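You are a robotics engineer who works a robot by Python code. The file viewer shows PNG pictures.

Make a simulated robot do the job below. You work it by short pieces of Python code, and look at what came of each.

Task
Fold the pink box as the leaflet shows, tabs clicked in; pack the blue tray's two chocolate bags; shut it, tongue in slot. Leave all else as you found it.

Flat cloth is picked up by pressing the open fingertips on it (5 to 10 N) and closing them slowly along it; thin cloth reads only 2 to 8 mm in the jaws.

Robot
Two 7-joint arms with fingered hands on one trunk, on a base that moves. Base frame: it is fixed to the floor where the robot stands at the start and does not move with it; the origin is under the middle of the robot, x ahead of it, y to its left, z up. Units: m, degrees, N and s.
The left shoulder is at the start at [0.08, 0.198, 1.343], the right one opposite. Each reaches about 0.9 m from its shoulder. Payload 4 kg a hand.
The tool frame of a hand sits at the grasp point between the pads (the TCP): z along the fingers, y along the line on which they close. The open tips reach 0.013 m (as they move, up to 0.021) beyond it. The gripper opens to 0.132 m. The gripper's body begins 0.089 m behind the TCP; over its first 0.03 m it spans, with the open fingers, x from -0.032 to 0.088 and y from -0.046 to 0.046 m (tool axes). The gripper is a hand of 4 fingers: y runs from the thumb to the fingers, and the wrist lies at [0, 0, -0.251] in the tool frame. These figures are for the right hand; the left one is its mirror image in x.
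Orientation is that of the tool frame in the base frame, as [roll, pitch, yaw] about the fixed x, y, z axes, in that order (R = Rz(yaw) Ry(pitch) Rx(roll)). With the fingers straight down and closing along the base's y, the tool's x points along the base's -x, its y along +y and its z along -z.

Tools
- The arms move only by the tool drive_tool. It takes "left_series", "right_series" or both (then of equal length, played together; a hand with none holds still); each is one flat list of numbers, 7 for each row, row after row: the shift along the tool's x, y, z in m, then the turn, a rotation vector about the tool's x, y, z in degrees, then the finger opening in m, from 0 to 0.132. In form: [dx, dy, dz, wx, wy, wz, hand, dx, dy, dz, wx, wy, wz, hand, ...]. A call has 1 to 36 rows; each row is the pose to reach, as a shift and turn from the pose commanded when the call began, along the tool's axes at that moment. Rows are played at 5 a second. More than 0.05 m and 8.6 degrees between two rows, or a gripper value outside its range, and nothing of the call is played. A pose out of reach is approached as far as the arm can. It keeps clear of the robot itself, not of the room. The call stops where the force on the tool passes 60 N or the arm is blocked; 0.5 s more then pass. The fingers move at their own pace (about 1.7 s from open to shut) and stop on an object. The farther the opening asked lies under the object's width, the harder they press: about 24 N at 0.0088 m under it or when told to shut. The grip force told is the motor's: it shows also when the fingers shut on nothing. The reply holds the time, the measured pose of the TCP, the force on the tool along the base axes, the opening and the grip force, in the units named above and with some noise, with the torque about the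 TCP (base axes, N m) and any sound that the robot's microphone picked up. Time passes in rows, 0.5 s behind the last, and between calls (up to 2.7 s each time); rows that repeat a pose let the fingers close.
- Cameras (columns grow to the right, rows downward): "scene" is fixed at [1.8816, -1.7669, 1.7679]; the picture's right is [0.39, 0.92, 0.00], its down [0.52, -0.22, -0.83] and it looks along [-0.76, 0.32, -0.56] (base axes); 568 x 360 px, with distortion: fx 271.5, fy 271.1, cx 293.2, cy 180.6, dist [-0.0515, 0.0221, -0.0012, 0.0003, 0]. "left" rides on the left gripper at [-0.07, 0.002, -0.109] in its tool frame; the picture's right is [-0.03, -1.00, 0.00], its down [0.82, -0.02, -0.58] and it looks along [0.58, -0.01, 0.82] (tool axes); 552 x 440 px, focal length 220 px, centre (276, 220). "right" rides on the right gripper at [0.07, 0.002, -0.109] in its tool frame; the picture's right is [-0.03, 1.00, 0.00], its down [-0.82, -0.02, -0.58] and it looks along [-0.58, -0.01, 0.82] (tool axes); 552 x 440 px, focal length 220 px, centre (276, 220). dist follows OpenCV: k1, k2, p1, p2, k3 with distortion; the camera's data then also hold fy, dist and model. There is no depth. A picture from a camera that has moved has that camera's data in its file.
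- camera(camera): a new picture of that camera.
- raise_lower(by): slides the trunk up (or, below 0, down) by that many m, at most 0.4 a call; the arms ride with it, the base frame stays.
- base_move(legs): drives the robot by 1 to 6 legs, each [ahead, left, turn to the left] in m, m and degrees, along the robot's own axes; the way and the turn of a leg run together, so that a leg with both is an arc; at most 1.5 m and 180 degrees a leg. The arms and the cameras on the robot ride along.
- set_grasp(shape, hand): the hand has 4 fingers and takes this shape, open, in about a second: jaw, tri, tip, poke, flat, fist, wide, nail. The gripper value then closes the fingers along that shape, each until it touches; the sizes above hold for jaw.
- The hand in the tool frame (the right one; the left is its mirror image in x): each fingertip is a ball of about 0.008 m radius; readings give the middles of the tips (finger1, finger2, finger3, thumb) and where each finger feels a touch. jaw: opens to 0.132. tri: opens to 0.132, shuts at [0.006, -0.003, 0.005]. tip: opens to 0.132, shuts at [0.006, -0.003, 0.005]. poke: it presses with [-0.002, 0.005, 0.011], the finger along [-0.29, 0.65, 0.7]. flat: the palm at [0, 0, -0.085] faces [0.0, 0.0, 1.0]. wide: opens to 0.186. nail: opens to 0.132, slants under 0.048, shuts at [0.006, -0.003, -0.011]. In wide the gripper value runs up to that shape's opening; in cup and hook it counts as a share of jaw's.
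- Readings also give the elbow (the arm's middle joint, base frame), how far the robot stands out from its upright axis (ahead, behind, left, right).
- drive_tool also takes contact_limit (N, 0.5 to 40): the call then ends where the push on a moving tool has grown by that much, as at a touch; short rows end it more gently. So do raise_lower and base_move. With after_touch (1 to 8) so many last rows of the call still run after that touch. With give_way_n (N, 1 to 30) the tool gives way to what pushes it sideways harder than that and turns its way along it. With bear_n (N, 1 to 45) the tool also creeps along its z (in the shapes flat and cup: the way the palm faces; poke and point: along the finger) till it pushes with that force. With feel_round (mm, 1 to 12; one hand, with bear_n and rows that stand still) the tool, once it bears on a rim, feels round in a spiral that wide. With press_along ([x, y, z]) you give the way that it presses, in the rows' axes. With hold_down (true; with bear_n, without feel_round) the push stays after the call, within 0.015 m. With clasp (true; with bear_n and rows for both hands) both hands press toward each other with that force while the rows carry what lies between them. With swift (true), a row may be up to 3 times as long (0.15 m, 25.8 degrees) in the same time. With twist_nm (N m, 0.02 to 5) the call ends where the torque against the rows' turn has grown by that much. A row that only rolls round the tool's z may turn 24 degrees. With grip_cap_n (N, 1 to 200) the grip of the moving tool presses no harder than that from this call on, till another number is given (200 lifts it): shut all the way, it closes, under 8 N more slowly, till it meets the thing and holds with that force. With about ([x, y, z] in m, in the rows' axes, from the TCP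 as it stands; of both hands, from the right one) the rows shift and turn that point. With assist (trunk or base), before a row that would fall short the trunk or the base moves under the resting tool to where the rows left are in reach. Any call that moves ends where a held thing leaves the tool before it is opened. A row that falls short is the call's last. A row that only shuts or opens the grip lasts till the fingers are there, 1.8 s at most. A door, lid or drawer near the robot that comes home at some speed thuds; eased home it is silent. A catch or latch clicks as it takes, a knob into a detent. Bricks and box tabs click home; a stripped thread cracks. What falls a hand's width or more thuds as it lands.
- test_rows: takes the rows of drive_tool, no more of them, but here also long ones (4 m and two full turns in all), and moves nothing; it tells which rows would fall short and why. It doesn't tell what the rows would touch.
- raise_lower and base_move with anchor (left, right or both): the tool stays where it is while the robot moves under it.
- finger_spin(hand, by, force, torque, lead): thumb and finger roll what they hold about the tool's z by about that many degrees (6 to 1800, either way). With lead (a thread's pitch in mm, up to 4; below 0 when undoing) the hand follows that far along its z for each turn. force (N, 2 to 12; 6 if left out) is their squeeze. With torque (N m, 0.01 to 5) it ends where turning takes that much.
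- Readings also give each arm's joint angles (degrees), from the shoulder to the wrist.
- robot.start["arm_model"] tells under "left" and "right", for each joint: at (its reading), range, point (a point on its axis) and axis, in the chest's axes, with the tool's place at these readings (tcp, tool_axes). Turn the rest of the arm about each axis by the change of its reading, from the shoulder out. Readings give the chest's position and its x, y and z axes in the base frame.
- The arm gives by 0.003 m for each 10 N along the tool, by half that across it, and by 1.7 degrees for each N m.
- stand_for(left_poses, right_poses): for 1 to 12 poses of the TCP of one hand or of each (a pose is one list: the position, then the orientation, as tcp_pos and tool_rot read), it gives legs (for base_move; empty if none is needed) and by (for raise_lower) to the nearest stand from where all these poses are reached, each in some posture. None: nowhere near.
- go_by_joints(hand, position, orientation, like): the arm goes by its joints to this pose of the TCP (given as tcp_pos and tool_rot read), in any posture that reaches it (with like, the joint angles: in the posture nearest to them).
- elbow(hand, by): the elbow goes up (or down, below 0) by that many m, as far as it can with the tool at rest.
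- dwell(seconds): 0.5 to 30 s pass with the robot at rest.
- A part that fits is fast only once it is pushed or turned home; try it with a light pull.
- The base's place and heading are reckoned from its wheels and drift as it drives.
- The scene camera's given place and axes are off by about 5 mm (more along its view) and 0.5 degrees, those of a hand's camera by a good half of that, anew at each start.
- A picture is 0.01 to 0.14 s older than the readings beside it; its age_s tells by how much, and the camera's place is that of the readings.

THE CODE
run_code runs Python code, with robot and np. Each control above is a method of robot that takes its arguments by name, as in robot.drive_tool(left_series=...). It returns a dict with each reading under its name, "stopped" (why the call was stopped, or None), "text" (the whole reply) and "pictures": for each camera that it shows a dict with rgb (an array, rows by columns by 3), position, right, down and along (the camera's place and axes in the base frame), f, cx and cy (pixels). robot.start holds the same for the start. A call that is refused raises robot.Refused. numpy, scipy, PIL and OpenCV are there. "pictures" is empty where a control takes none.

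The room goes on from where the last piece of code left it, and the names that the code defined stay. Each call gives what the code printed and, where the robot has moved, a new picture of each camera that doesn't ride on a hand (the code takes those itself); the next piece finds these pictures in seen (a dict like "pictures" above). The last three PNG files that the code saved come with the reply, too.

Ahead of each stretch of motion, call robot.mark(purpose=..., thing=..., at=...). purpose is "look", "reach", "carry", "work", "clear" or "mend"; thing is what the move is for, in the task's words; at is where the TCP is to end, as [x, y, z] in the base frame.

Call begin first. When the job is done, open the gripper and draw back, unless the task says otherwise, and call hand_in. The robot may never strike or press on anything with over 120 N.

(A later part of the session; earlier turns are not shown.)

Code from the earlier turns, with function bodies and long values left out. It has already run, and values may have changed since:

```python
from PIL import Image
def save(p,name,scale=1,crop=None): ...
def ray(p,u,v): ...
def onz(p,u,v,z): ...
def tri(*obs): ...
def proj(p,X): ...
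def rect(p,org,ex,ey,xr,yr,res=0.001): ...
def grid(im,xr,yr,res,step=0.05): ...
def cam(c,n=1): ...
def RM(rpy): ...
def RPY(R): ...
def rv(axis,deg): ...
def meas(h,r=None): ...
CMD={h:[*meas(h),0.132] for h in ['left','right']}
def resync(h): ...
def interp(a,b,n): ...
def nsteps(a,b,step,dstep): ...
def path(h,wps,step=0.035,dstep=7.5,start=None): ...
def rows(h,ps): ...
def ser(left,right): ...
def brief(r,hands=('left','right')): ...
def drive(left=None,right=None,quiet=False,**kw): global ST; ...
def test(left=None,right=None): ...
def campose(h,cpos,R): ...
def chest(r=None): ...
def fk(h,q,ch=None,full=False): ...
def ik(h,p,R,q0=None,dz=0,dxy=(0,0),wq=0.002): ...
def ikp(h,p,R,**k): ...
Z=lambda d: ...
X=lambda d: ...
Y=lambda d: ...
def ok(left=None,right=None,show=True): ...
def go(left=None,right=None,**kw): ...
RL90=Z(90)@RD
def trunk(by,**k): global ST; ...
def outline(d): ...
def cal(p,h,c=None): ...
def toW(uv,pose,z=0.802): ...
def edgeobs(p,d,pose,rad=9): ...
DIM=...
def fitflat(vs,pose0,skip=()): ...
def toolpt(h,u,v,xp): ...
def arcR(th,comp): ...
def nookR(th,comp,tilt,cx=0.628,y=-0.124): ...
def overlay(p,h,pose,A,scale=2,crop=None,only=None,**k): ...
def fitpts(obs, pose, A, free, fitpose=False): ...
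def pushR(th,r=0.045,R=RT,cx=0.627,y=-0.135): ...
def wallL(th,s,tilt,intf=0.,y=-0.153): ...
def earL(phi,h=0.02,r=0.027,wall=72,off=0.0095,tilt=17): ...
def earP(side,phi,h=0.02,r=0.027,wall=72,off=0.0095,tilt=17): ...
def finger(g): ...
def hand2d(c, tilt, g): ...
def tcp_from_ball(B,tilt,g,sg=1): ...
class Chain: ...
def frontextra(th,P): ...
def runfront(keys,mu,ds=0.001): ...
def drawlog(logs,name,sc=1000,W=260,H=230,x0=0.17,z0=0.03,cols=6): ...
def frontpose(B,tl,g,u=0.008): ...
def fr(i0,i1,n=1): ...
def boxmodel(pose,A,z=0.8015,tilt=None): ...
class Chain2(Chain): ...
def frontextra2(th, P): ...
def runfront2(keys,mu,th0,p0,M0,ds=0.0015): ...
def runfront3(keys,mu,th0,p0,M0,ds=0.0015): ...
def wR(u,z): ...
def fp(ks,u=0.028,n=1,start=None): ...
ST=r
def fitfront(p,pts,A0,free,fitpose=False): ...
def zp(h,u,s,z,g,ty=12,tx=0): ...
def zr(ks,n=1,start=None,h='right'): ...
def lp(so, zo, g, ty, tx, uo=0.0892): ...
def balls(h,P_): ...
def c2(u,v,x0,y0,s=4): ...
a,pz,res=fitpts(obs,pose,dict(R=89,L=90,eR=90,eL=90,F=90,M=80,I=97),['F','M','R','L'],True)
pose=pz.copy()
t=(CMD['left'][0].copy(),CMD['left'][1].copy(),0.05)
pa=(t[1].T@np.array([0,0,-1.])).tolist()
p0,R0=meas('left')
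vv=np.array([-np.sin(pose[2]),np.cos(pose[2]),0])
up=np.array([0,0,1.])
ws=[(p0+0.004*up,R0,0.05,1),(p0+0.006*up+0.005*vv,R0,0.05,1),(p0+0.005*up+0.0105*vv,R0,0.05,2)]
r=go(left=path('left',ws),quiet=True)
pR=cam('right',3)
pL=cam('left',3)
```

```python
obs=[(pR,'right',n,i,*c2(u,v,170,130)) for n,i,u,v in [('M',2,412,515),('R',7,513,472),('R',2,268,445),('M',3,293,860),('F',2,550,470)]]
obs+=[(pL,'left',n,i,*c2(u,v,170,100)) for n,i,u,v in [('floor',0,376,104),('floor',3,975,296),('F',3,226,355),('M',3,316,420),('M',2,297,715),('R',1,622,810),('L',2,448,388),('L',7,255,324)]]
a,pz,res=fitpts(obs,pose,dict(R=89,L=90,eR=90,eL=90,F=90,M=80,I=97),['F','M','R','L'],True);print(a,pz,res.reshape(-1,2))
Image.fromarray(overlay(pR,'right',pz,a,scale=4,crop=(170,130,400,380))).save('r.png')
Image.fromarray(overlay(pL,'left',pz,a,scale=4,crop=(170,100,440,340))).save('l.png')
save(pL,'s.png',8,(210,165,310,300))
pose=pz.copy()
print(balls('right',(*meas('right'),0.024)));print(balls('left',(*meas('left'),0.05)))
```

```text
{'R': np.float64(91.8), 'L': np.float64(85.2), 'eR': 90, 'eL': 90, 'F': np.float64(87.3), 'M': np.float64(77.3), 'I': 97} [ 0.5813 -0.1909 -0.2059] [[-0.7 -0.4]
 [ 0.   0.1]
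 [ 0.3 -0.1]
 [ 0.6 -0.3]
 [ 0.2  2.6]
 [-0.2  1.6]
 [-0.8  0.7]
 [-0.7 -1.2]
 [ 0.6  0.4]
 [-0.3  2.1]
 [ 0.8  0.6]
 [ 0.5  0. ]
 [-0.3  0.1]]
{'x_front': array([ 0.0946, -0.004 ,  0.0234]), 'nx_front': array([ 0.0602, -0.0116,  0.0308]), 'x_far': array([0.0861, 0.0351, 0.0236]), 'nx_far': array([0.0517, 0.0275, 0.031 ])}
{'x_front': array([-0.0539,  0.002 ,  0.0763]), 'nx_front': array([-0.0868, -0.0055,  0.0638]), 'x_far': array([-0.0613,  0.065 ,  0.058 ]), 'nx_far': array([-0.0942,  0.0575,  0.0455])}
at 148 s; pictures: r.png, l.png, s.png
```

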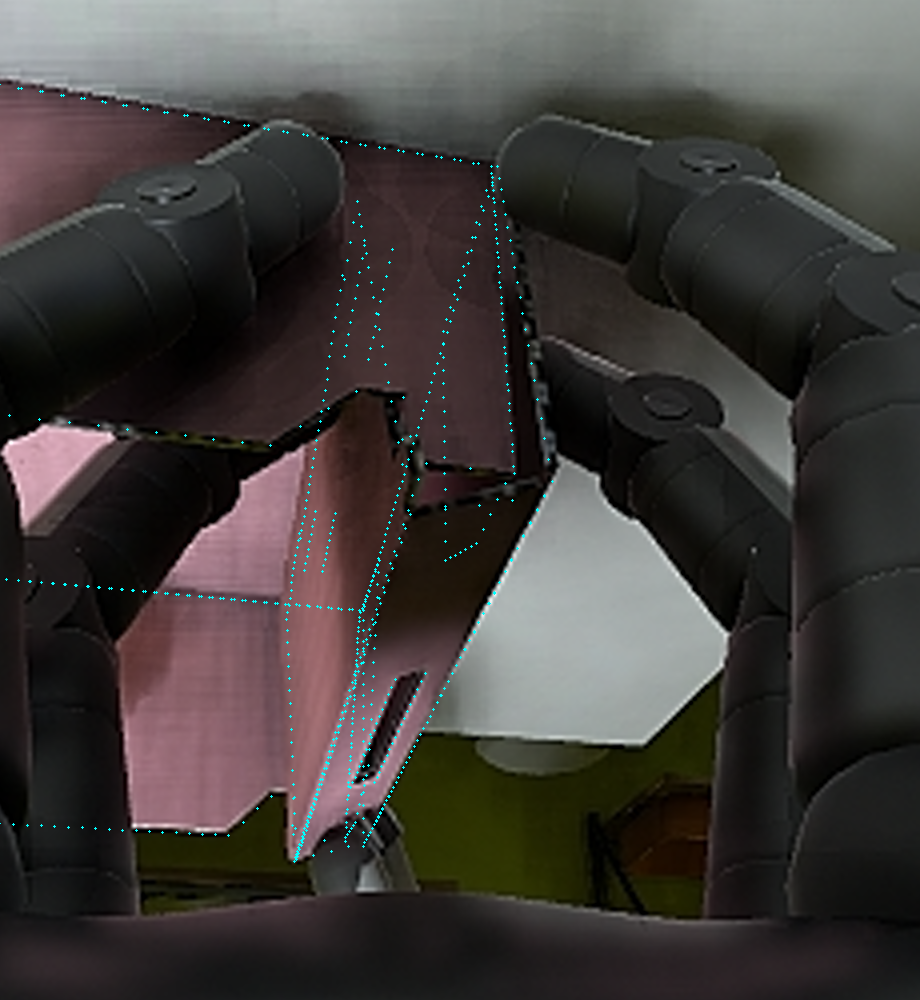

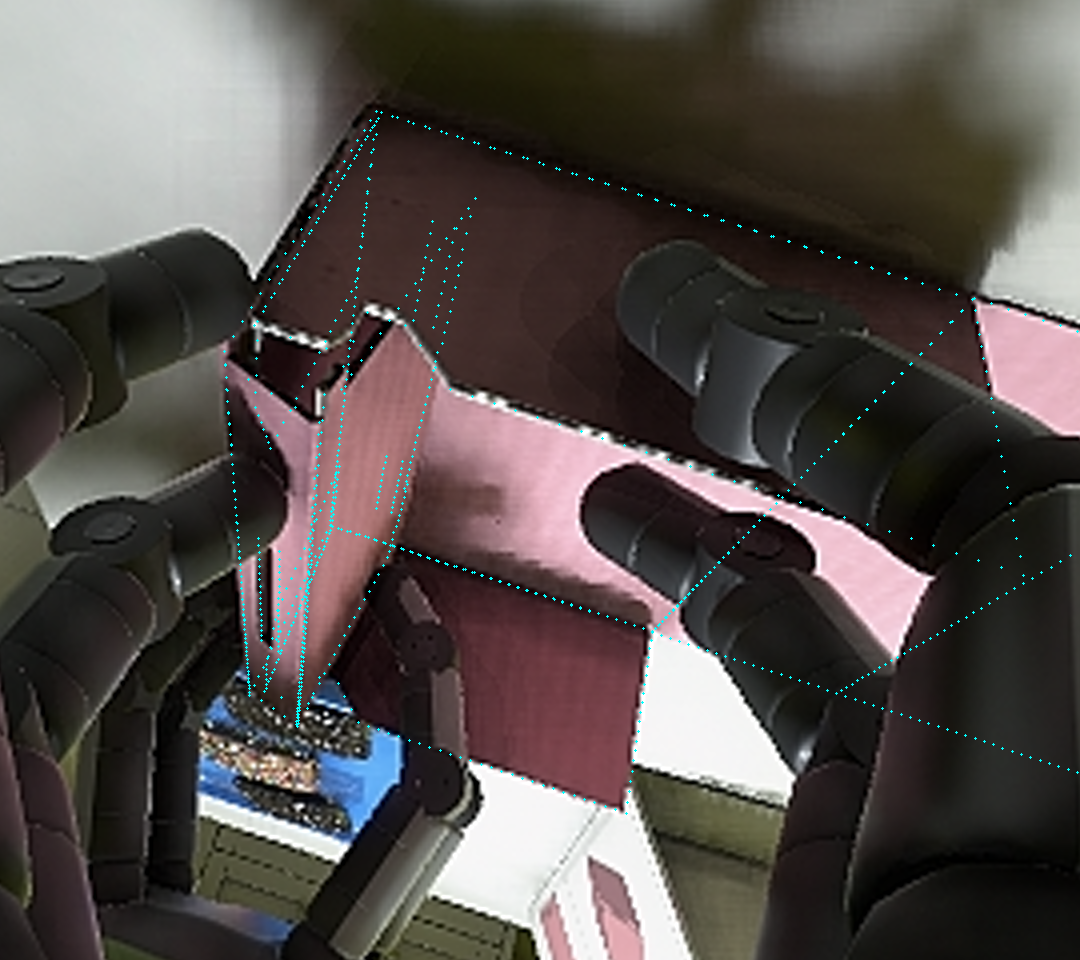

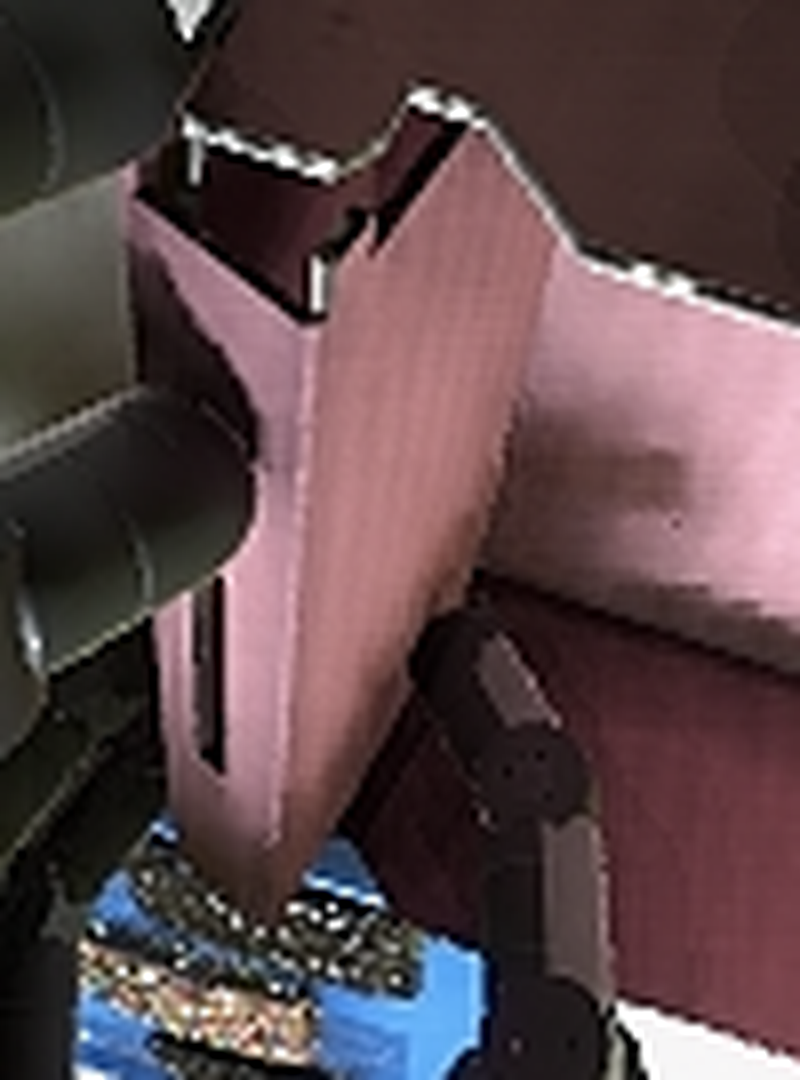

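```python
def li(u,s,z,dy=0,g=0.05,ty=20,tx=-17):
    R=Z(np.degrees(pose[2])+dy)@Y(-ty)@X(tx)@RL90
    B=toW([u,-DIM['D']/2+s],pose,0.801+z)[0]
    return B-R@np.array([0.018,(g/2+0.008),0.005]),R,g
resync('left')
ws=[(*li(-0.056,0.003,0.083,10),1),(*li(-0.060,0.011,0.084,6),1),(*li(-0.062,0.0145,0.081,4.5),1),(*li(-0.062,0.0145,0.079,4.5),1)]
for w in ws: print({k:v.tolist() for k,v in balls('left',w[:3]).items()})
pl=path('left',ws)
robot.mark(purpose='work',thing='rim of the pink box',at=(pl[-1][0]-[0,0,0.006]).tolist())
r=go(left=pl,quiet=True)
print(r['left_force'],r.get('left_touch'),balls('left',(*meas('left'),0.05)))
pR=cam('right',3);pL=cam('left',3)
Image.fromarray(overlay(pR,'right',pose,a,scale=4,crop=(170,130,400,380))).save('r.png')
Image.fromarray(overlay(pL,'left',pose,a,scale=4,crop=(170,100,440,340))).save('l.png')
```

```text
{'x_front': [-0.056, 0.003, 0.083], 'nx_front': [-0.0893, -0.0029, 0.0707], 'x_far': [-0.0605, 0.0663, 0.0649], 'nx_far': [-0.0938, 0.0604, 0.0526]}
{'x_front': [-0.06, 0.011, 0.084], 'nx_front': [-0.0936, 0.0075, 0.0717], 'x_far': [-0.06, 0.0745, 0.0659], 'nx_far': [-0.0937, 0.0709, 0.0536]}
{'x_front': [-0.062, 0.0145, 0.081], 'nx_front': [-0.0957, 0.0118, 0.0687], 'x_far': [-0.0604, 0.0779, 0.0629], 'nx_far': [-0.0941, 0.0753, 0.0506]}
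{'x_front': [-0.062, 0.0145, 0.079], 'nx_front': [-0.0957, 0.0118, 0.0667], 'x_far': [-0.0604, 0.0779, 0.0609], 'nx_far': [-0.0941, 0.0753, 0.0486]}
[0.3, -0.8, 3.0] [None, [0.0144, 0.0337, 0.0148], None, None] {'x_front': array([-0.0625,  0.0138,  0.0798]), 'nx_front': array([-0.0962,  0.0111,  0.0675]), 'x_far': array([-0.0611,  0.0773,  0.0619]), 'nx_far': array([-0.0948,  0.0746,  0.0496])}
at 149 s; pictures: scene, r.png, l.png
```

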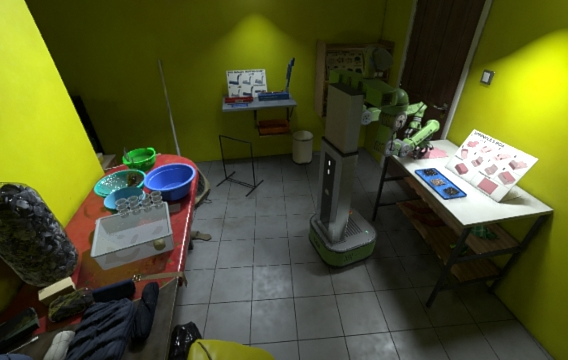

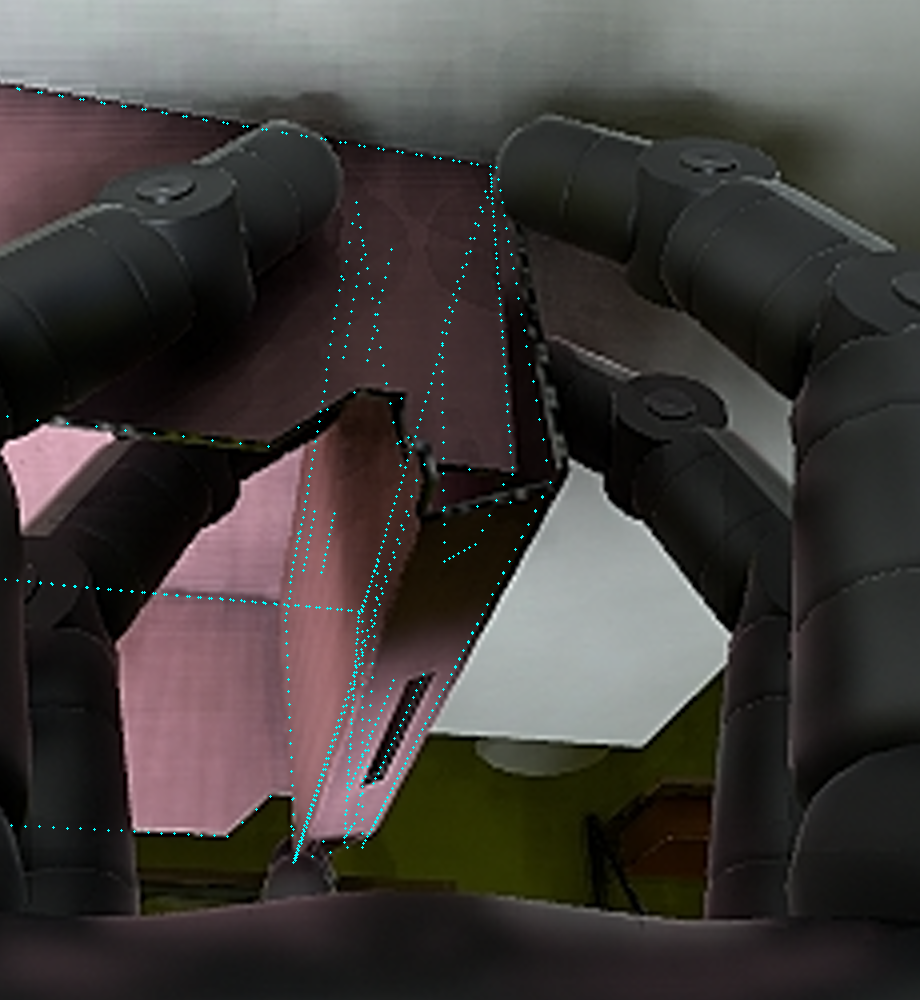

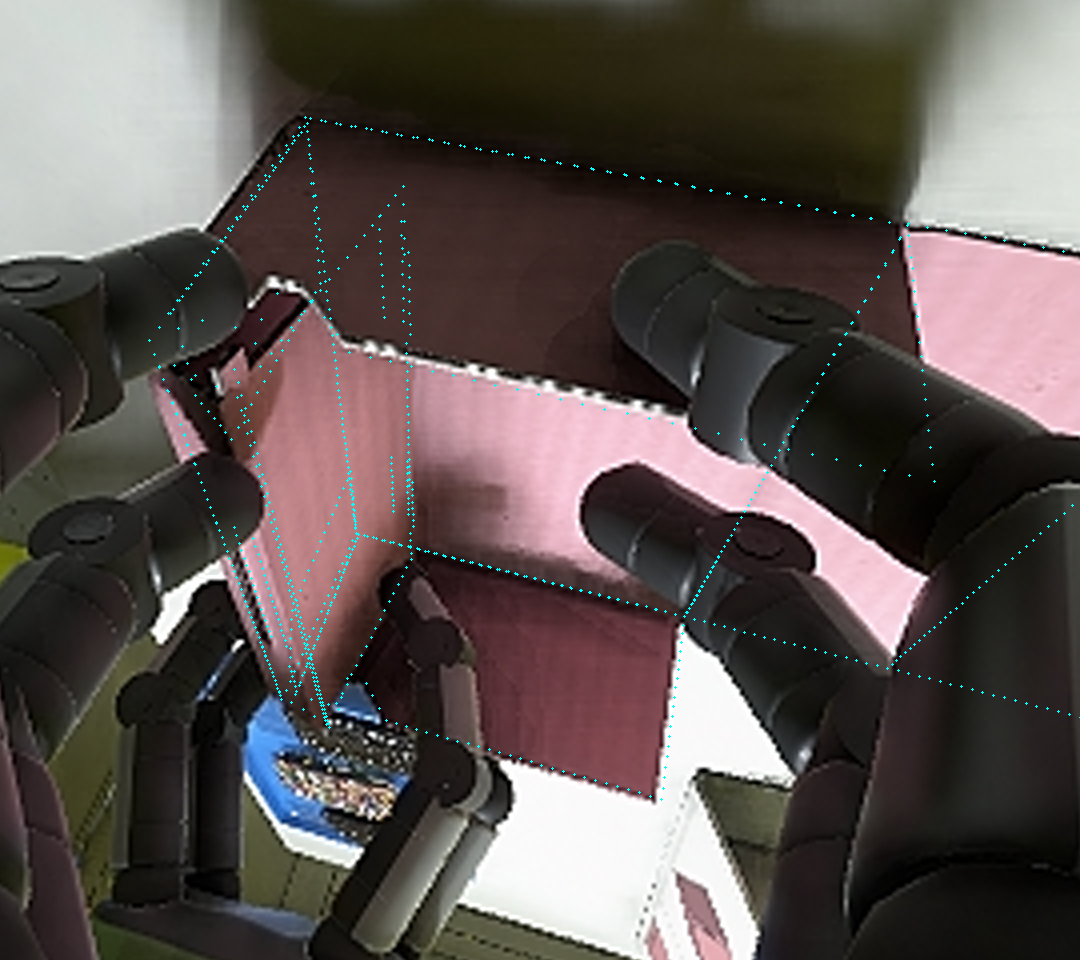

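```python
brief(ST);print(ST['right_fingertips'])
obs=[(pR,'right',n,i,*c2(u,v,170,130)) for n,i,u,v in [('M',2,424,518),('R',7,513,472),('R',2,268,445),('F',2,562,468)]]
obs+=[(pL,'left',n,i,*c2(u,v,170,100)) for n,i,u,v in [('floor',0,303,118),('floor',3,902,224),('F',3,153,372),('R',1,657,800),('L',2,343,343)]]
a,pz,res=fitpts(obs,pose,dict(R=89,L=90,eR=90,eL=90,F=90,M=80,I=97),['F','M','R','L'],True);print(a,pz,res.reshape(-1,2))
save(pR,'r.png',10,(250,210,330,280));save(pL,'l.png',10,(195,155,275,235))
```

```text
clock: 148.9
left_tcp_pos: [0.5003, -0.1854, 0.8702]
left_tool_rot: [163.2, -20.1, -7.2]
left_force: [0.3, -0.8, 3.0]
left_wrist_torque: [-0.12, -0.02, 0.0]
left_width: 0.0504
left_finger_force: 0.1
left_touch: [-, [0.0144, 0.0337, 0.0148], -, -]
right_tcp_pos: [0.6446, -0.2502, 0.833]
right_tool_rot: [-179.6, 11.8, 0.6]
right_force: [0.2, 0.0, 0.5]
right_wrist_torque: [0.01, -0.02, 0.01]
right_width: 0.0241
right_finger_force: 0.1
right_touch: [-, [-0.0173, 0.0121, 0.0035], [-0.0198, -0.0138, 0.0071], [0.011, -0.0196, 0.0052]]
left joints allow a turn about the tool's z of: [110.0, -240.0]
[[0.0176, 0.0193, 0.0048], [-0.0176, 0.019, 0.0047], [-0.0182, -0.0214, 0.0052], [0.0184, -0.018, 0.0038]]
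{'R': np.float64(94.3), 'L': np.float64(81.4), 'eR': 90, 'eL': 90, 'F': np.float64(87.3), 'M': np.float64(69.2), 'I': 97} [ 0.5838 -0.1918 -0.2033] [[-0.7  0.3]
 [ 0.2 -0. ]
 [ 0.4 -0.2]
 [-0.8 -0. ]
 [ 0.1  2.8]
 [-1.3  2.7]
 [-1.  -5.2]
 [ 0.8 -0.6]
 [ 0.5 -0. ]]
at 149 s; pictures: r.png, l.png
```

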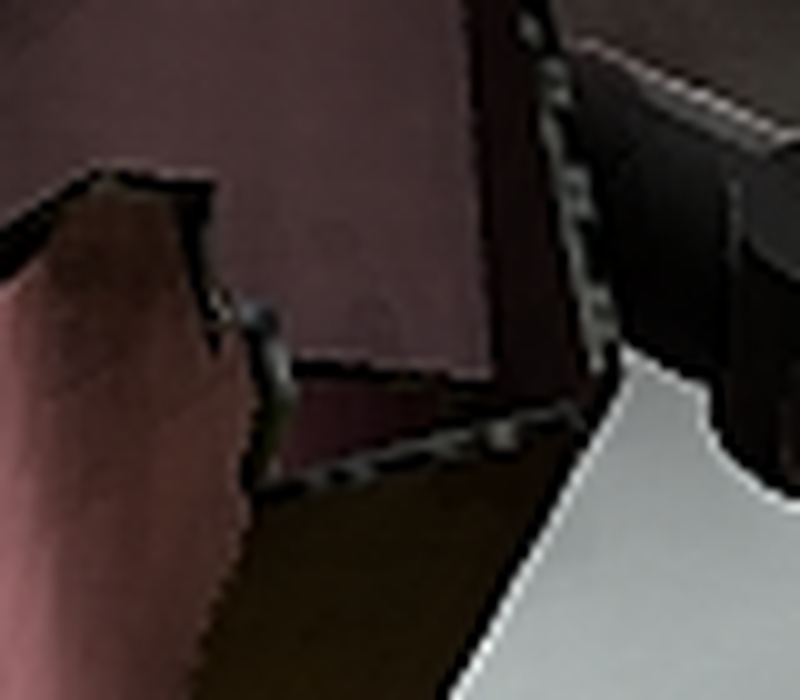

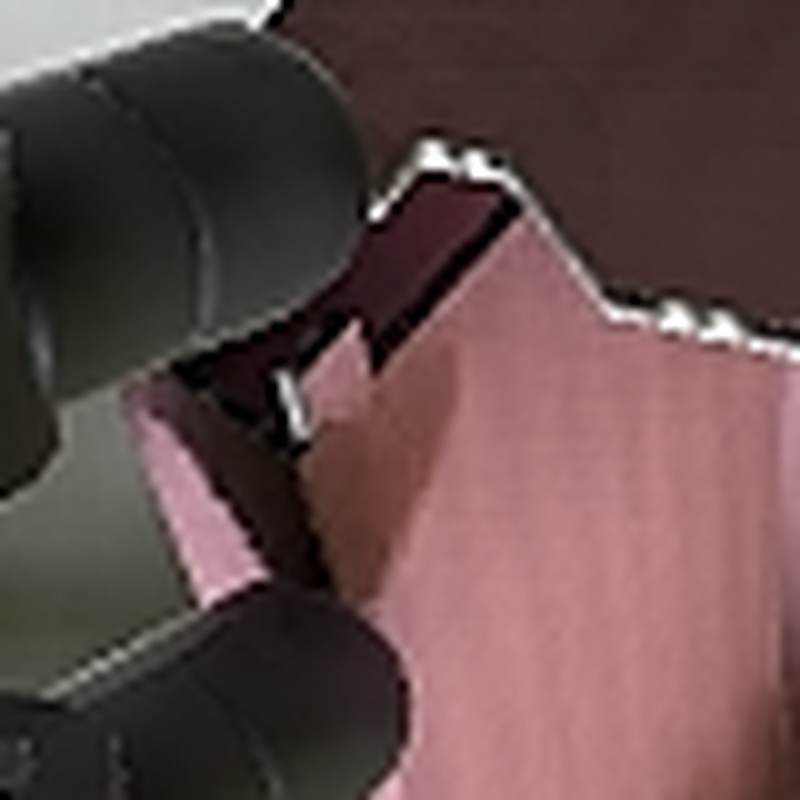

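```python
p0,R0=meas('left');resync('left')
b=balls('left',(p0,R0,0.05))['x_front']
t1=li(b[0],b[1]+0.0025,b[2],-0.5)
print(balls('left',t1))
pa=(R0.T@np.array([0,0,-1.])).tolist()
pl=[(p0,R0,0.05)]*2+path('left',[(*t1,4)])+[t1]
r=go(left=pl,bear_n=6,press_along=pa,hold_down=True)
print(balls('left',(*meas('left'),0.05)))
pR=cam('right',3);pL=cam('left',3)
Image.fromarray(overlay(pR,'right',pose,dict(a,F=88,R=90,L=90,M=77),scale=4,crop=(170,130,400,380))).save('r.png')
Image.fromarray(overlay(pL,'left',pose,dict(a,F=88,R=90,L=90,M=77),scale=4,crop=(170,100,440,340))).save('l.png')
```

```text
{'x_front': array([-0.0625,  0.0163,  0.0798]), 'nx_front': array([-0.0963,  0.0166,  0.0675]), 'x_far': array([-0.0553,  0.0794,  0.0617]), 'nx_far': array([-0.0892,  0.0797,  0.0494])}
resync left
clock: 150.6
left_tcp_pos: [0.5022, -0.1815, 0.8665]
left_tool_rot: [162.9, -19.7, -12.1]
left_force: [-1.0, -0.7, 3.2]
left_still pressing with: 6
left_wrist_torque: [-0.14, 0.01, 0.03]
left_width: 0.05
left_finger_force: 0.1
left_touch: [-, [0.0139, 0.0331, 0.0139], -, [-0.0125, -0.0334, 0.007]]
right_tcp_pos: [0.6446, -0.2503, 0.8329]
right_tool_rot: [-179.7, 11.8, 0.6]
right_force: [1.2, -1.0, -0.2]
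right_wrist_torque: [0.02, -0.03, -0.06]
right_width: 0.024
right_finger_force: 0.7
right_touch: [-, [-0.0169, 0.0129, 0.0043], [-0.0201, -0.014, 0.0075], [0.0115, -0.0198, 0.0061]]
left joints allow a turn about the tool's z of: [110.0, -240.0]
{'x_front': array([-0.0642,  0.0167,  0.0762]), 'nx_front': array([-0.0981,  0.0168,  0.0641]), 'x_far': array([-0.0573,  0.0797,  0.0579]), 'nx_far': array([-0.0912,  0.0799,  0.0458])}
at 151 s; pictures: scene, r.png, l.png
```

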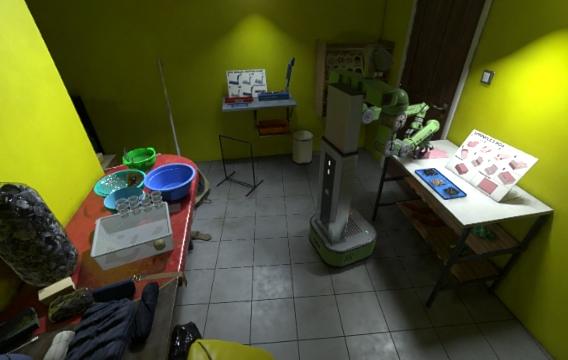

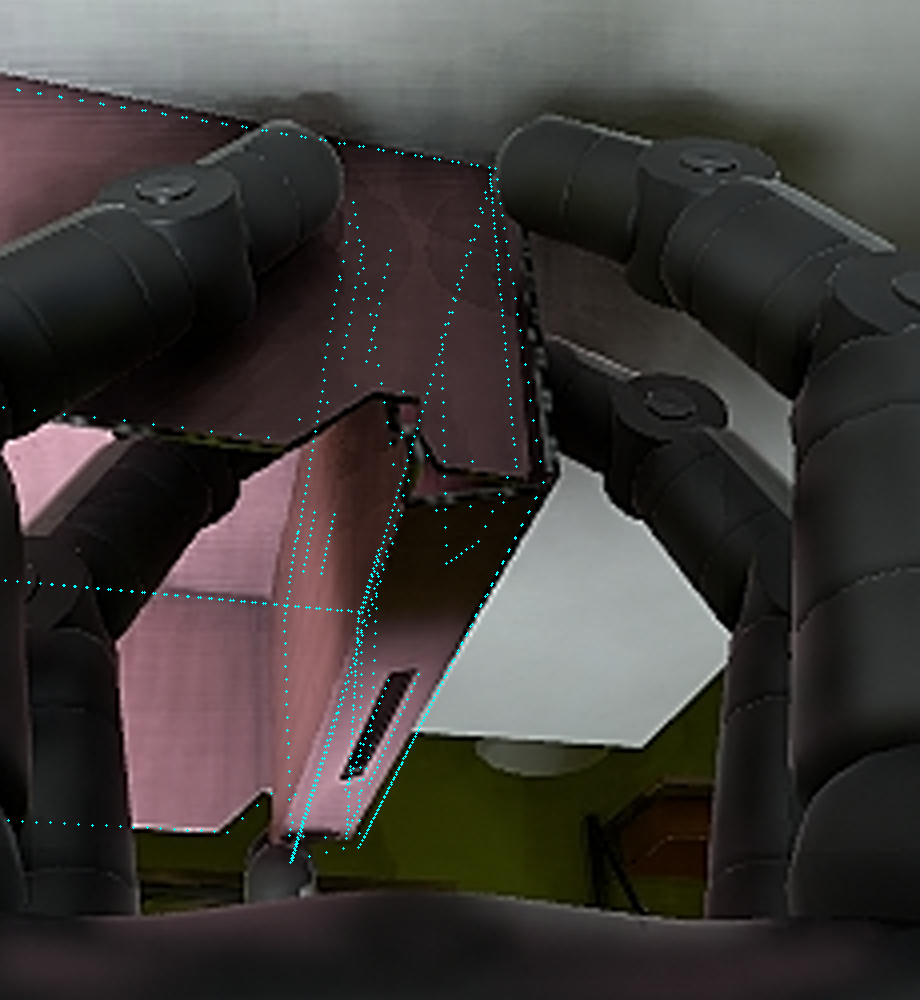

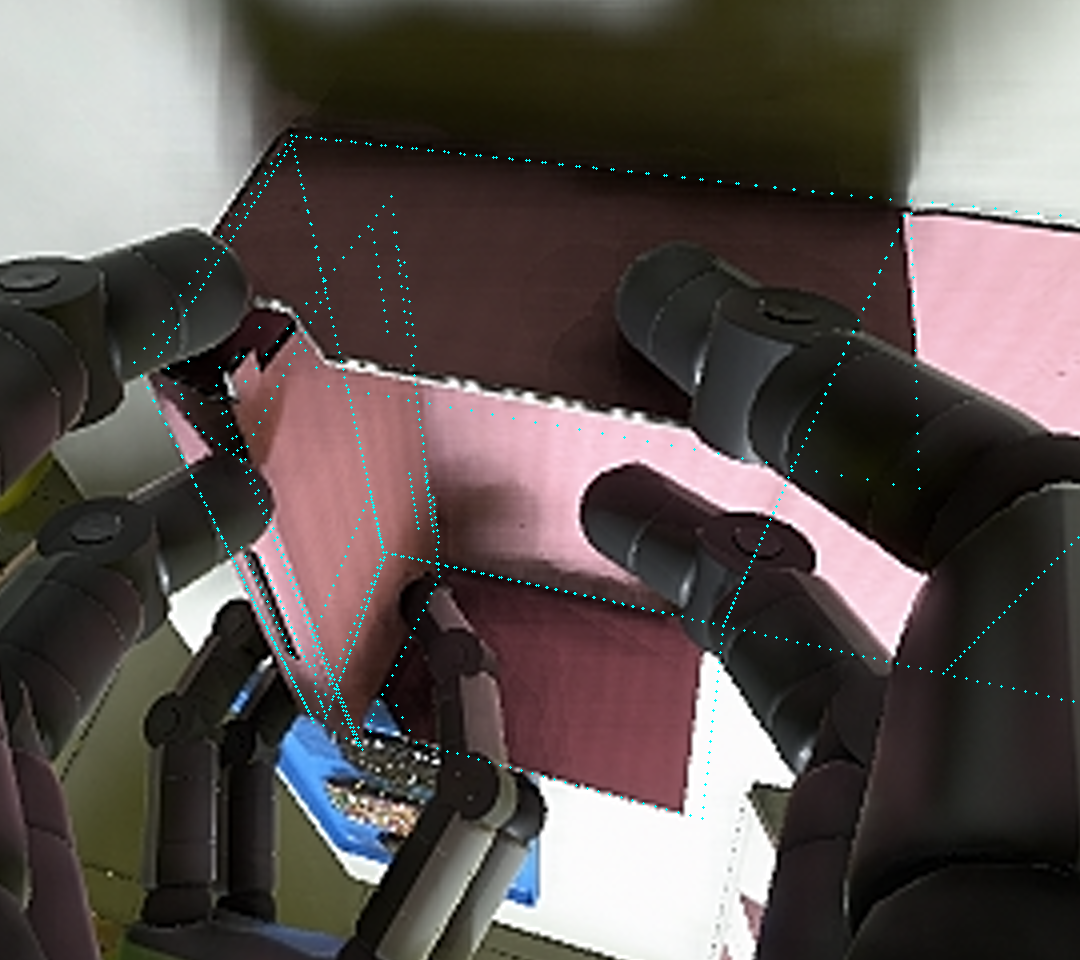

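```python
obs=[(pR,'right',n,i,*c2(u,v,170,130)) for n,i,u,v in [('M',2,413,502),('R',7,530,478),('R',2,285,450),('F',2,555,478),('M',3,272,840)]]
obs+=[(pL,'left',n,i,*c2(u,v,170,100)) for n,i,u,v in [('floor',0,290,130),('floor',3,903,212),('R',1,684,815),('L',2,326,361),('M',3,232,400)]]
a,pz,res=fitpts(obs,pose,dict(R=89,L=90,eR=90,eL=90,F=90,M=80,I=93),['F','M','R','L'],True);print(a,pz,res.reshape(-1,2))
pose=pz.copy()
print(balls('right',(*meas('right'),0.024)));print(balls('left',(*meas('left'),0.05)))
Image.fromarray(overlay(pR,'right',pose,a,scale=4,crop=(170,130,400,380))).save('r.png')
Image.fromarray(overlay(pL,'left',pose,a,scale=4,crop=(170,100,440,340))).save('l.png')
save(pL,'s.png',10,(195,155,305,265))
```

```text
{'R': np.float64(92.1), 'L': np.float64(84.9), 'eR': 90, 'eL': 90, 'F': np.float64(89.0), 'M': np.float64(84.3), 'I': 93} [ 0.5818 -0.1923 -0.2251] [[-0.7 -1.1]
 [ 0.3  0.3]
 [ 1.3 -0.2]
 [ 0.1  1.8]
 [ 3.2  2.1]
 [ 0.4  0.9]
 [ 1.1 -0.4]
 [ 1.8 -0.1]
 [-0.2  0. ]
 [ 1.4  0.8]]
{'x_front': array([ 0.0949, -0.0014,  0.0232]), 'nx_front': array([ 0.0607, -0.0096,  0.0306]), 'x_far': array([0.0856, 0.0375, 0.0234]), 'nx_far': array([0.0514, 0.0293, 0.0308])}
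{'x_front': array([-0.0643,  0.0167,  0.0762]), 'nx_front': array([-0.0982,  0.0162,  0.0641]), 'x_far': array([-0.0586,  0.0798,  0.0579]), 'nx_far': array([-0.0925,  0.0794,  0.0458])}
at 151 s; pictures: r.png, l.png, s.png
```

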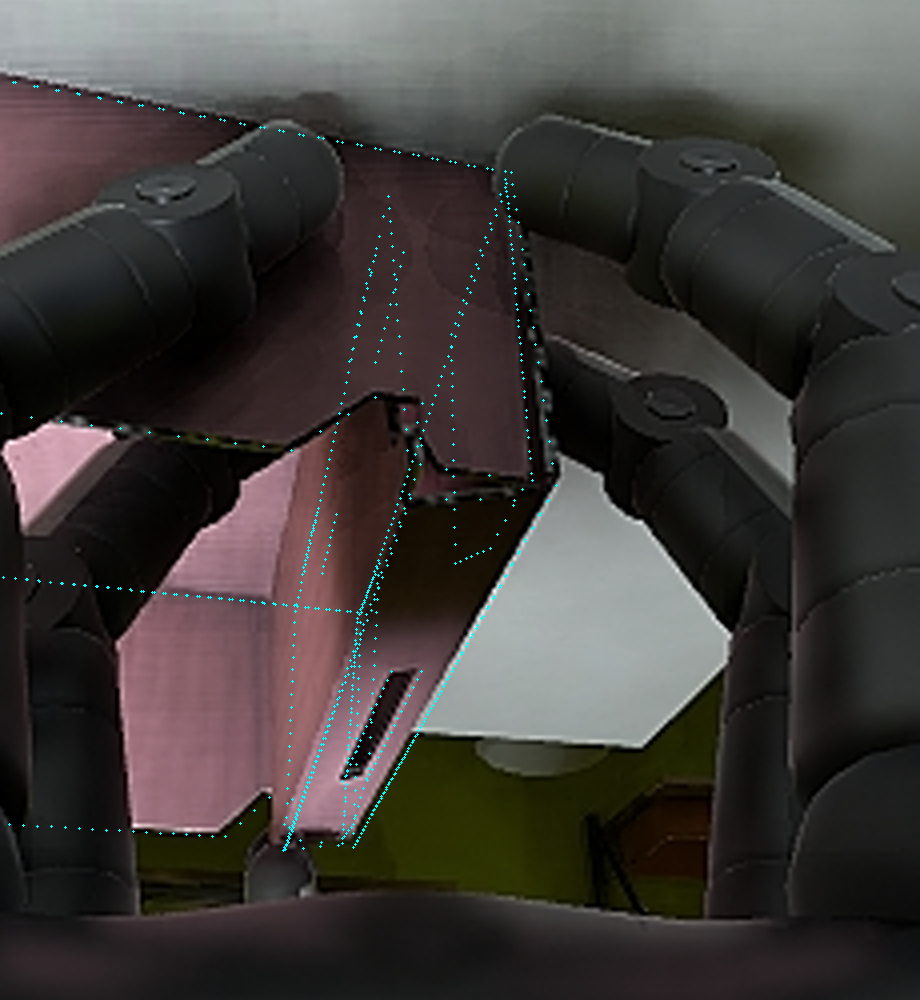

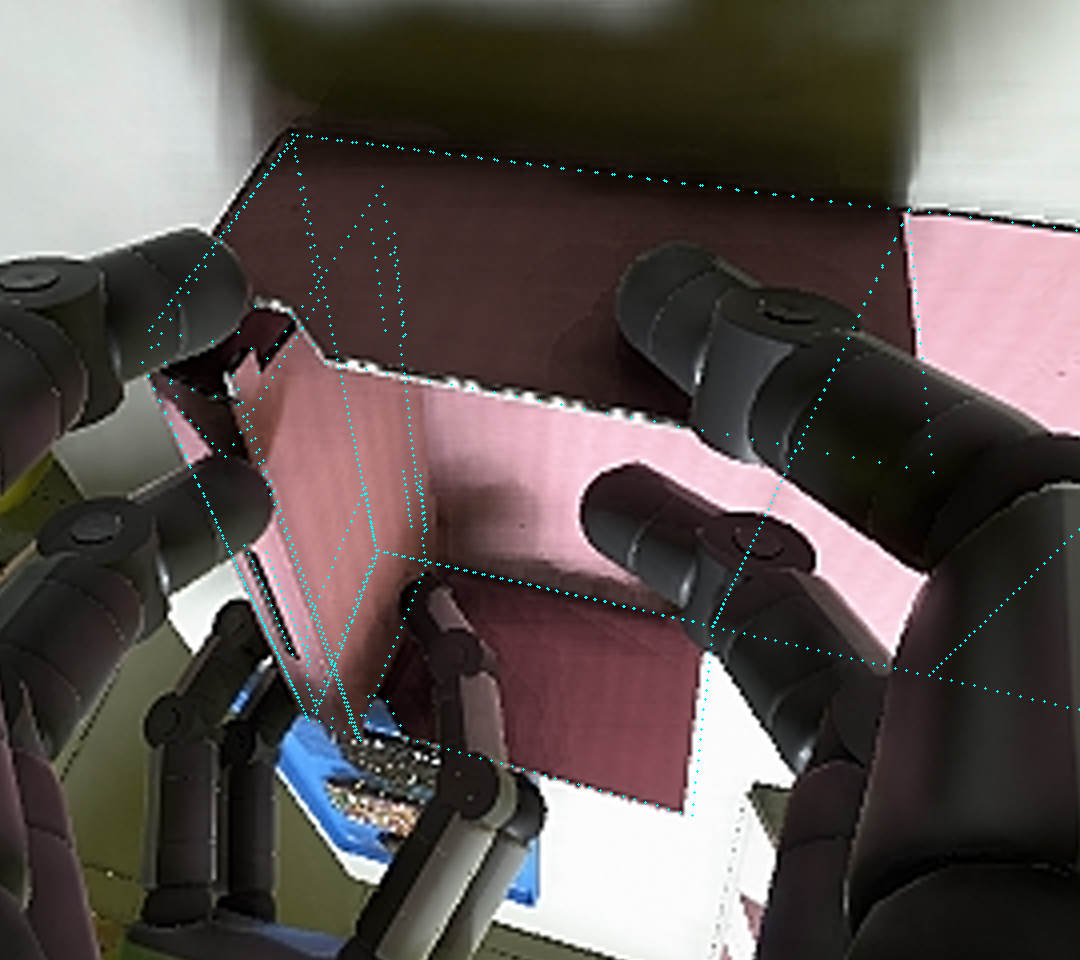

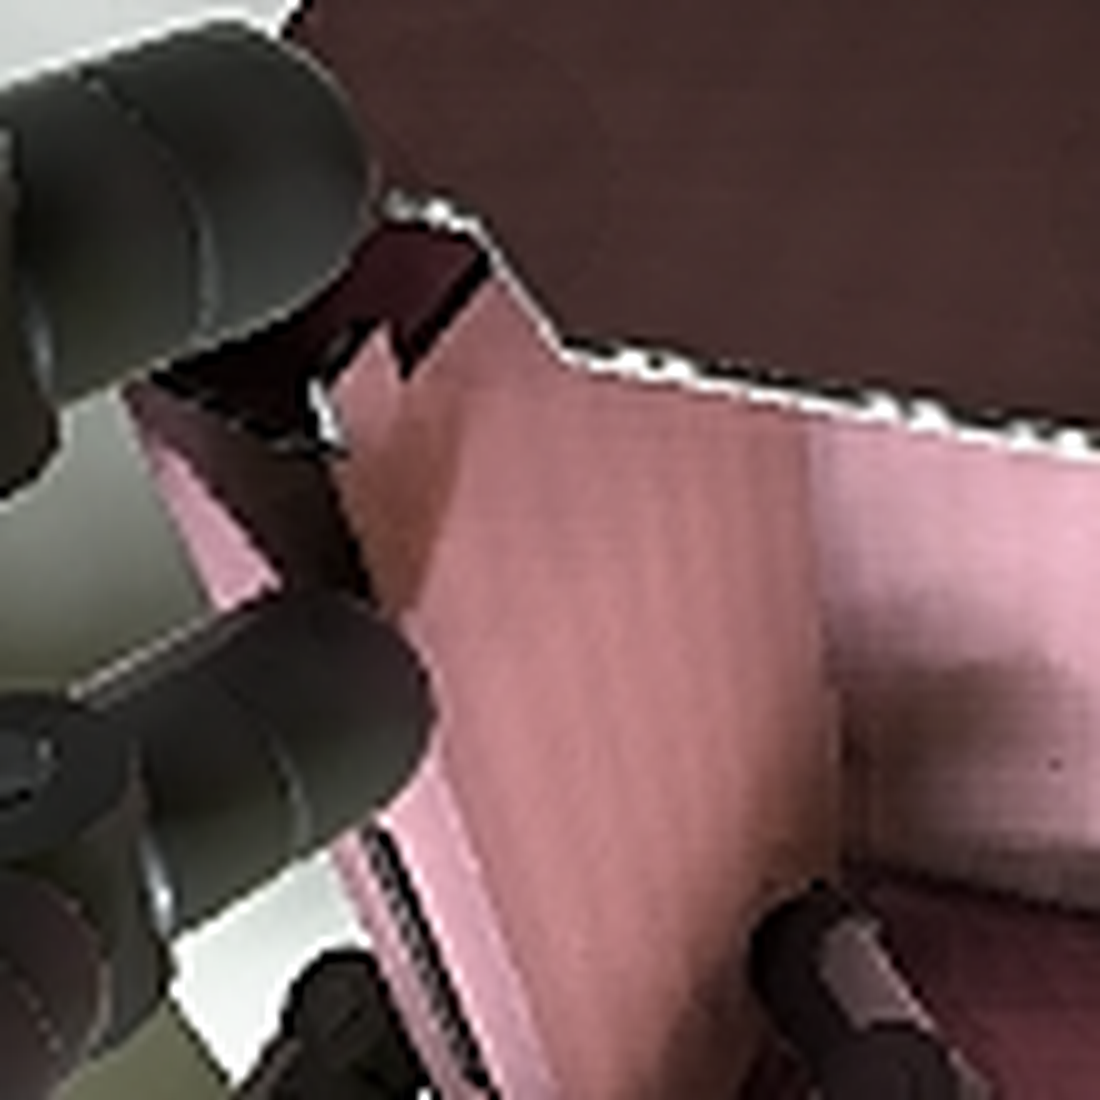

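```python
p0,R0=meas('left');resync('left')
b=balls('left',(p0,R0,0.05))['x_front']
t1=li(b[0]+0.001,b[1]-0.0005,b[2],-2.5)
print(balls('left',t1))
pa=(R0.T@np.array([0,0,-1.])).tolist()
pl=path('left',[(*t1,4)])+[t1]*2
r=go(left=pl,bear_n=7,press_along=pa,hold_down=True)
print(balls('left',(*meas('left'),0.05)))
pR=cam('right',3);pL=cam('left',3)
Image.fromarray(overlay(pR,'right',pose,dict(a,F=90,R=90,L=90,M=88,I=86),scale=4,crop=(170,130,400,380))).save('r.png')
Image.fromarray(overlay(pL,'left',pose,dict(a,F=90,R=90,L=90,M=88,I=86),scale=4,crop=(170,100,440,340))).save('l.png')
```

```text
{'x_front': array([-0.0633,  0.0162,  0.0762]), 'nx_front': array([-0.0971,  0.0177,  0.0639]), 'x_far': array([-0.054 ,  0.079 ,  0.0581]), 'nx_far': array([-0.0878,  0.0804,  0.0458])}
resync left
clock: 152.4
left_tcp_pos: [0.5063, -0.1802, 0.8643]
left_tool_rot: [162.9, -19.8, -15.4]
left_force: [-2.0, 2.3, 7.3]
left_mean force: [-2.54, 0.91, 7.05]
left_still pressing with: 7
left_wrist_torque: [-0.27, 0.0, -0.01]
left_width: 0.0493
left_finger_force: 0.1
left_touch: [-, [0.0143, 0.0342, 0.014], -, [-0.0131, -0.036, 0.0128]]
right_tcp_pos: [0.6446, -0.2503, 0.8329]
right_tool_rot: [-179.6, 11.8, 0.6]
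right_force: [0.6, -0.6, -0.2]
right_mean force: [0.64, -0.49, 0.07]
right_wrist_torque: [-0.01, -0.04, -0.02]
right_width: 0.024
right_finger_force: 0.3
right_touch: [-, [-0.0172, 0.0137, 0.0052], [-0.0191, -0.0145, 0.0071], [0.0116, -0.02, 0.0058]]
left joints allow a turn about the tool's z of: [100.0, -250.0]
{'x_front': array([-0.0625,  0.018 ,  0.074 ]), 'nx_front': array([-0.0963,  0.0195,  0.0618]), 'x_far': array([-0.0532,  0.0807,  0.0558]), 'nx_far': array([-0.087 ,  0.0822,  0.0436])}
at 152 s; pictures: scene, r.png, l.png
```

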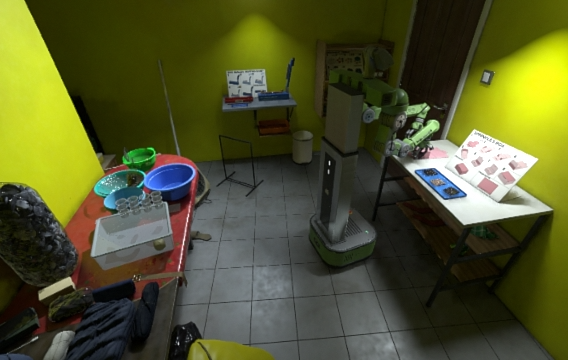

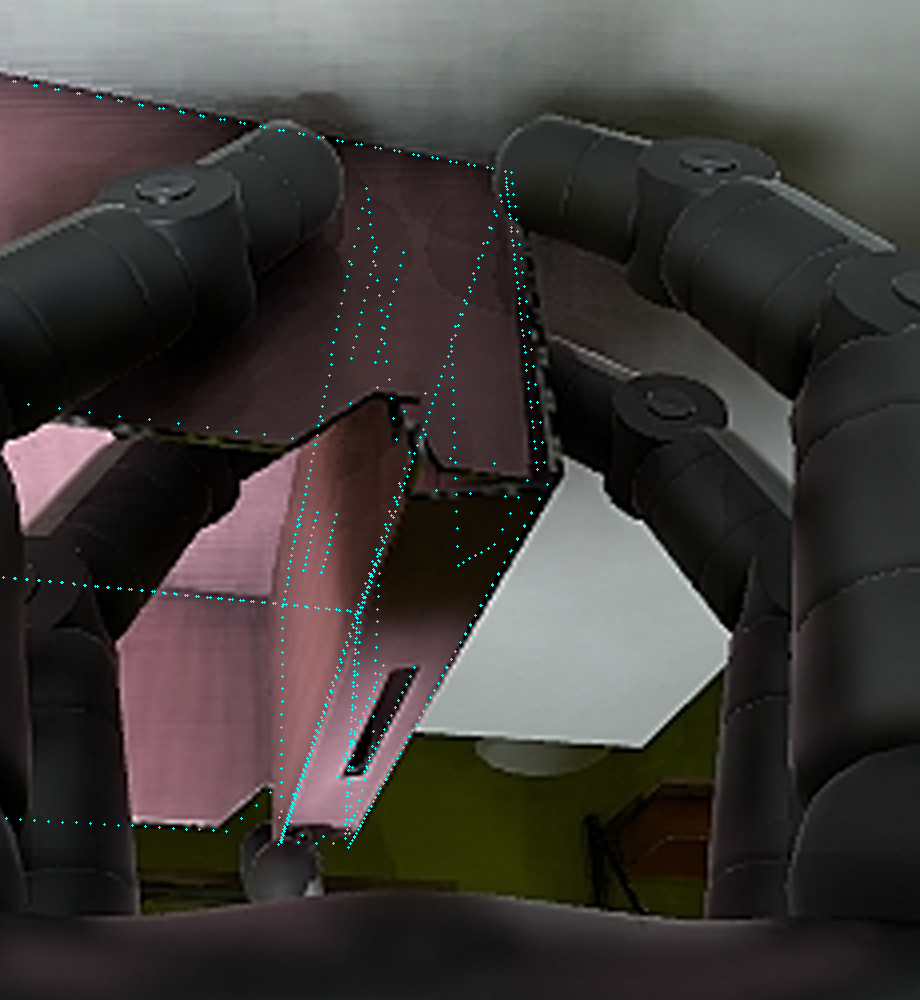

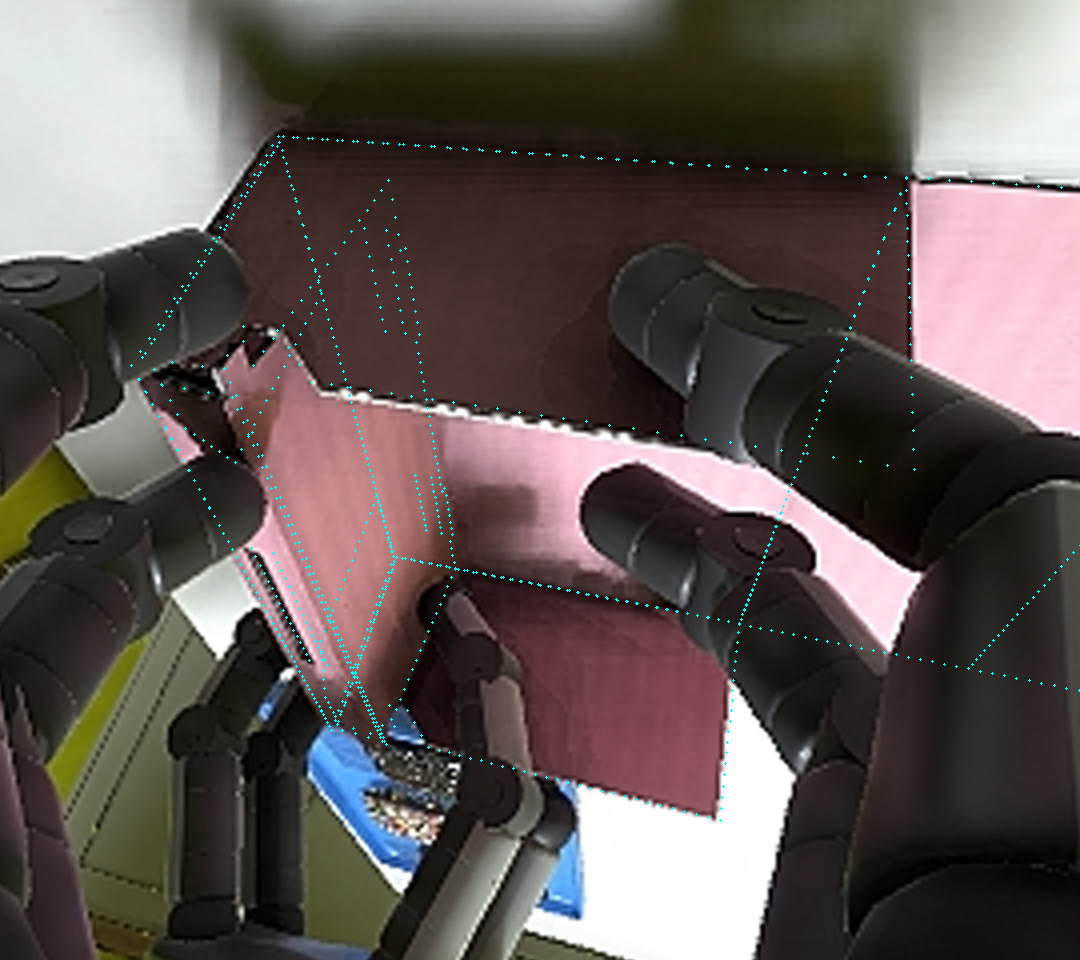

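```python
p,R,g=CMD['right']
pr=path('right',[(p+[0,-0.0025,0],R,0.018,3)])
robot.mark(purpose='work',thing='tabs of the pink box',at=pr[-1][0].tolist())
r=go(right=pr+[pr[-1]]*3,grip_cap_n=8)
print(r['text'])
pR=cam('right',3);pL=cam('left',3)
Image.fromarray(overlay(pR,'right',pose,dict(a,F=90,R=90,L=90,M=90,I=90),scale=4,crop=(170,130,400,380))).save('r.png')
Image.fromarray(overlay(pL,'left',pose,dict(a,F=90,R=90,L=90,M=90,I=90),scale=4,crop=(170,100,440,340))).save('l.png')
```

```text
clock: 154.9
left_tcp_pos: [0.506, -0.1817, 0.8659]
left_tool_rot: [162.9, -19.9, -15.4]
left_force: [-1.9, 0.7, 6.3]
left_mean force: [-1.41, 0.66, 7.1]
left_still pressing with: 7
left_wrist_torque: [-0.24, -0.02, -0.05]
left_width: 0.0508
left_finger_force: 0.2
left_touch: [-, [0.0128, 0.0327, 0.0139], -, -]
right_tcp_pos: [0.6448, -0.2534, 0.8334]
right_tool_rot: [-179.6, 11.8, 0.6]
right_force: [0.5, -0.4, 0.2]
right_mean force: [0.86, 0.6, 0.32]
right_wrist_torque: [0.03, 0.0, -0.04]
right_width: 0.0175
right_finger_force: 0.0
right_touch: [-, -, [-0.0201, -0.0113, 0.0058], [0.0103, -0.0183, 0.0055]]
right joints allow a turn about the tool's z of: [230.0, -140.0]
clock: 154.9
left_tcp_pos: [0.506, -0.1817, 0.8659]
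left_tool_rot: [162.9, -19.9, -15.4]
left_force: [-1.9, 0.7, 6.3]
left_mean force: [-1.41, 0.66, 7.1]
left_still pressing with: 7
left_wrist_torque: [-0.24, -0.02, -0.05]
left_width: 0.0508
left_finger_force: 0.2
left_shape: jaw
left_fingertips: [[-0.0182, 0.0332, 0.0049], [0.0178, 0.0321, 0.0046], [0.0181, -0.0331, 0.0053], [-0.0193, -0.0334, 0.0056]]
left_touch: [-, [0.0128, 0.0327, 0.0139], -, -]
left_joint angles: [-7.6, 41.7, 40.1, 12.5, 135.8, 150.2, -68.7]
left_elbow: [0.4046, -0.3954, 1.1076]
right_tcp_pos: [0.6448, -0.2534, 0.8334]
right_tool_rot: [-179.6, 11.8, 0.6]
right_force: [0.5, -0.4, 0.2]
right_mean force: [0.86, 0.6, 0.32]
right_wrist_torque: [0.03, 0.0, -0.04]
right_width: 0.0175
right_finger_force: 0.0
right_shape: jaw
right_fingertips: [[0.0178, 0.0178, 0.0054], [-0.0185, 0.018, 0.0059], [-0.0182, -0.0169, 0.0061], [0.019, -0.0174, 0.005]]
right_touch: [-, -, [-0.0201, -0.0113, 0.0058], [0.0103, -0.0183, 0.0055]]
right_joint angles: [-9.4, -10.4, 67.1, 56.6, 135.8, 143.3, -42.8]
right_elbow: [0.7463, -0.543, 0.9921]
right joints allow a turn about the tool's z of: [230.0, -140.0]
trunk travel left (down, up): [-0.627, 0.213]
robot x, y, heading: [0.5697, -0.7571, 90.2]
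stands out: [0.731, 0.275, 0.275, 0.276]
chest position: [0.569, -0.7531, 1.2216]
chest axes: [[-0.004, 1.0, -0.0024], [-1.0, -0.004, 0.0], [0.0, 0.0024, 1.0]]
at 155 s; pictures: scene, r.png, l.png
```

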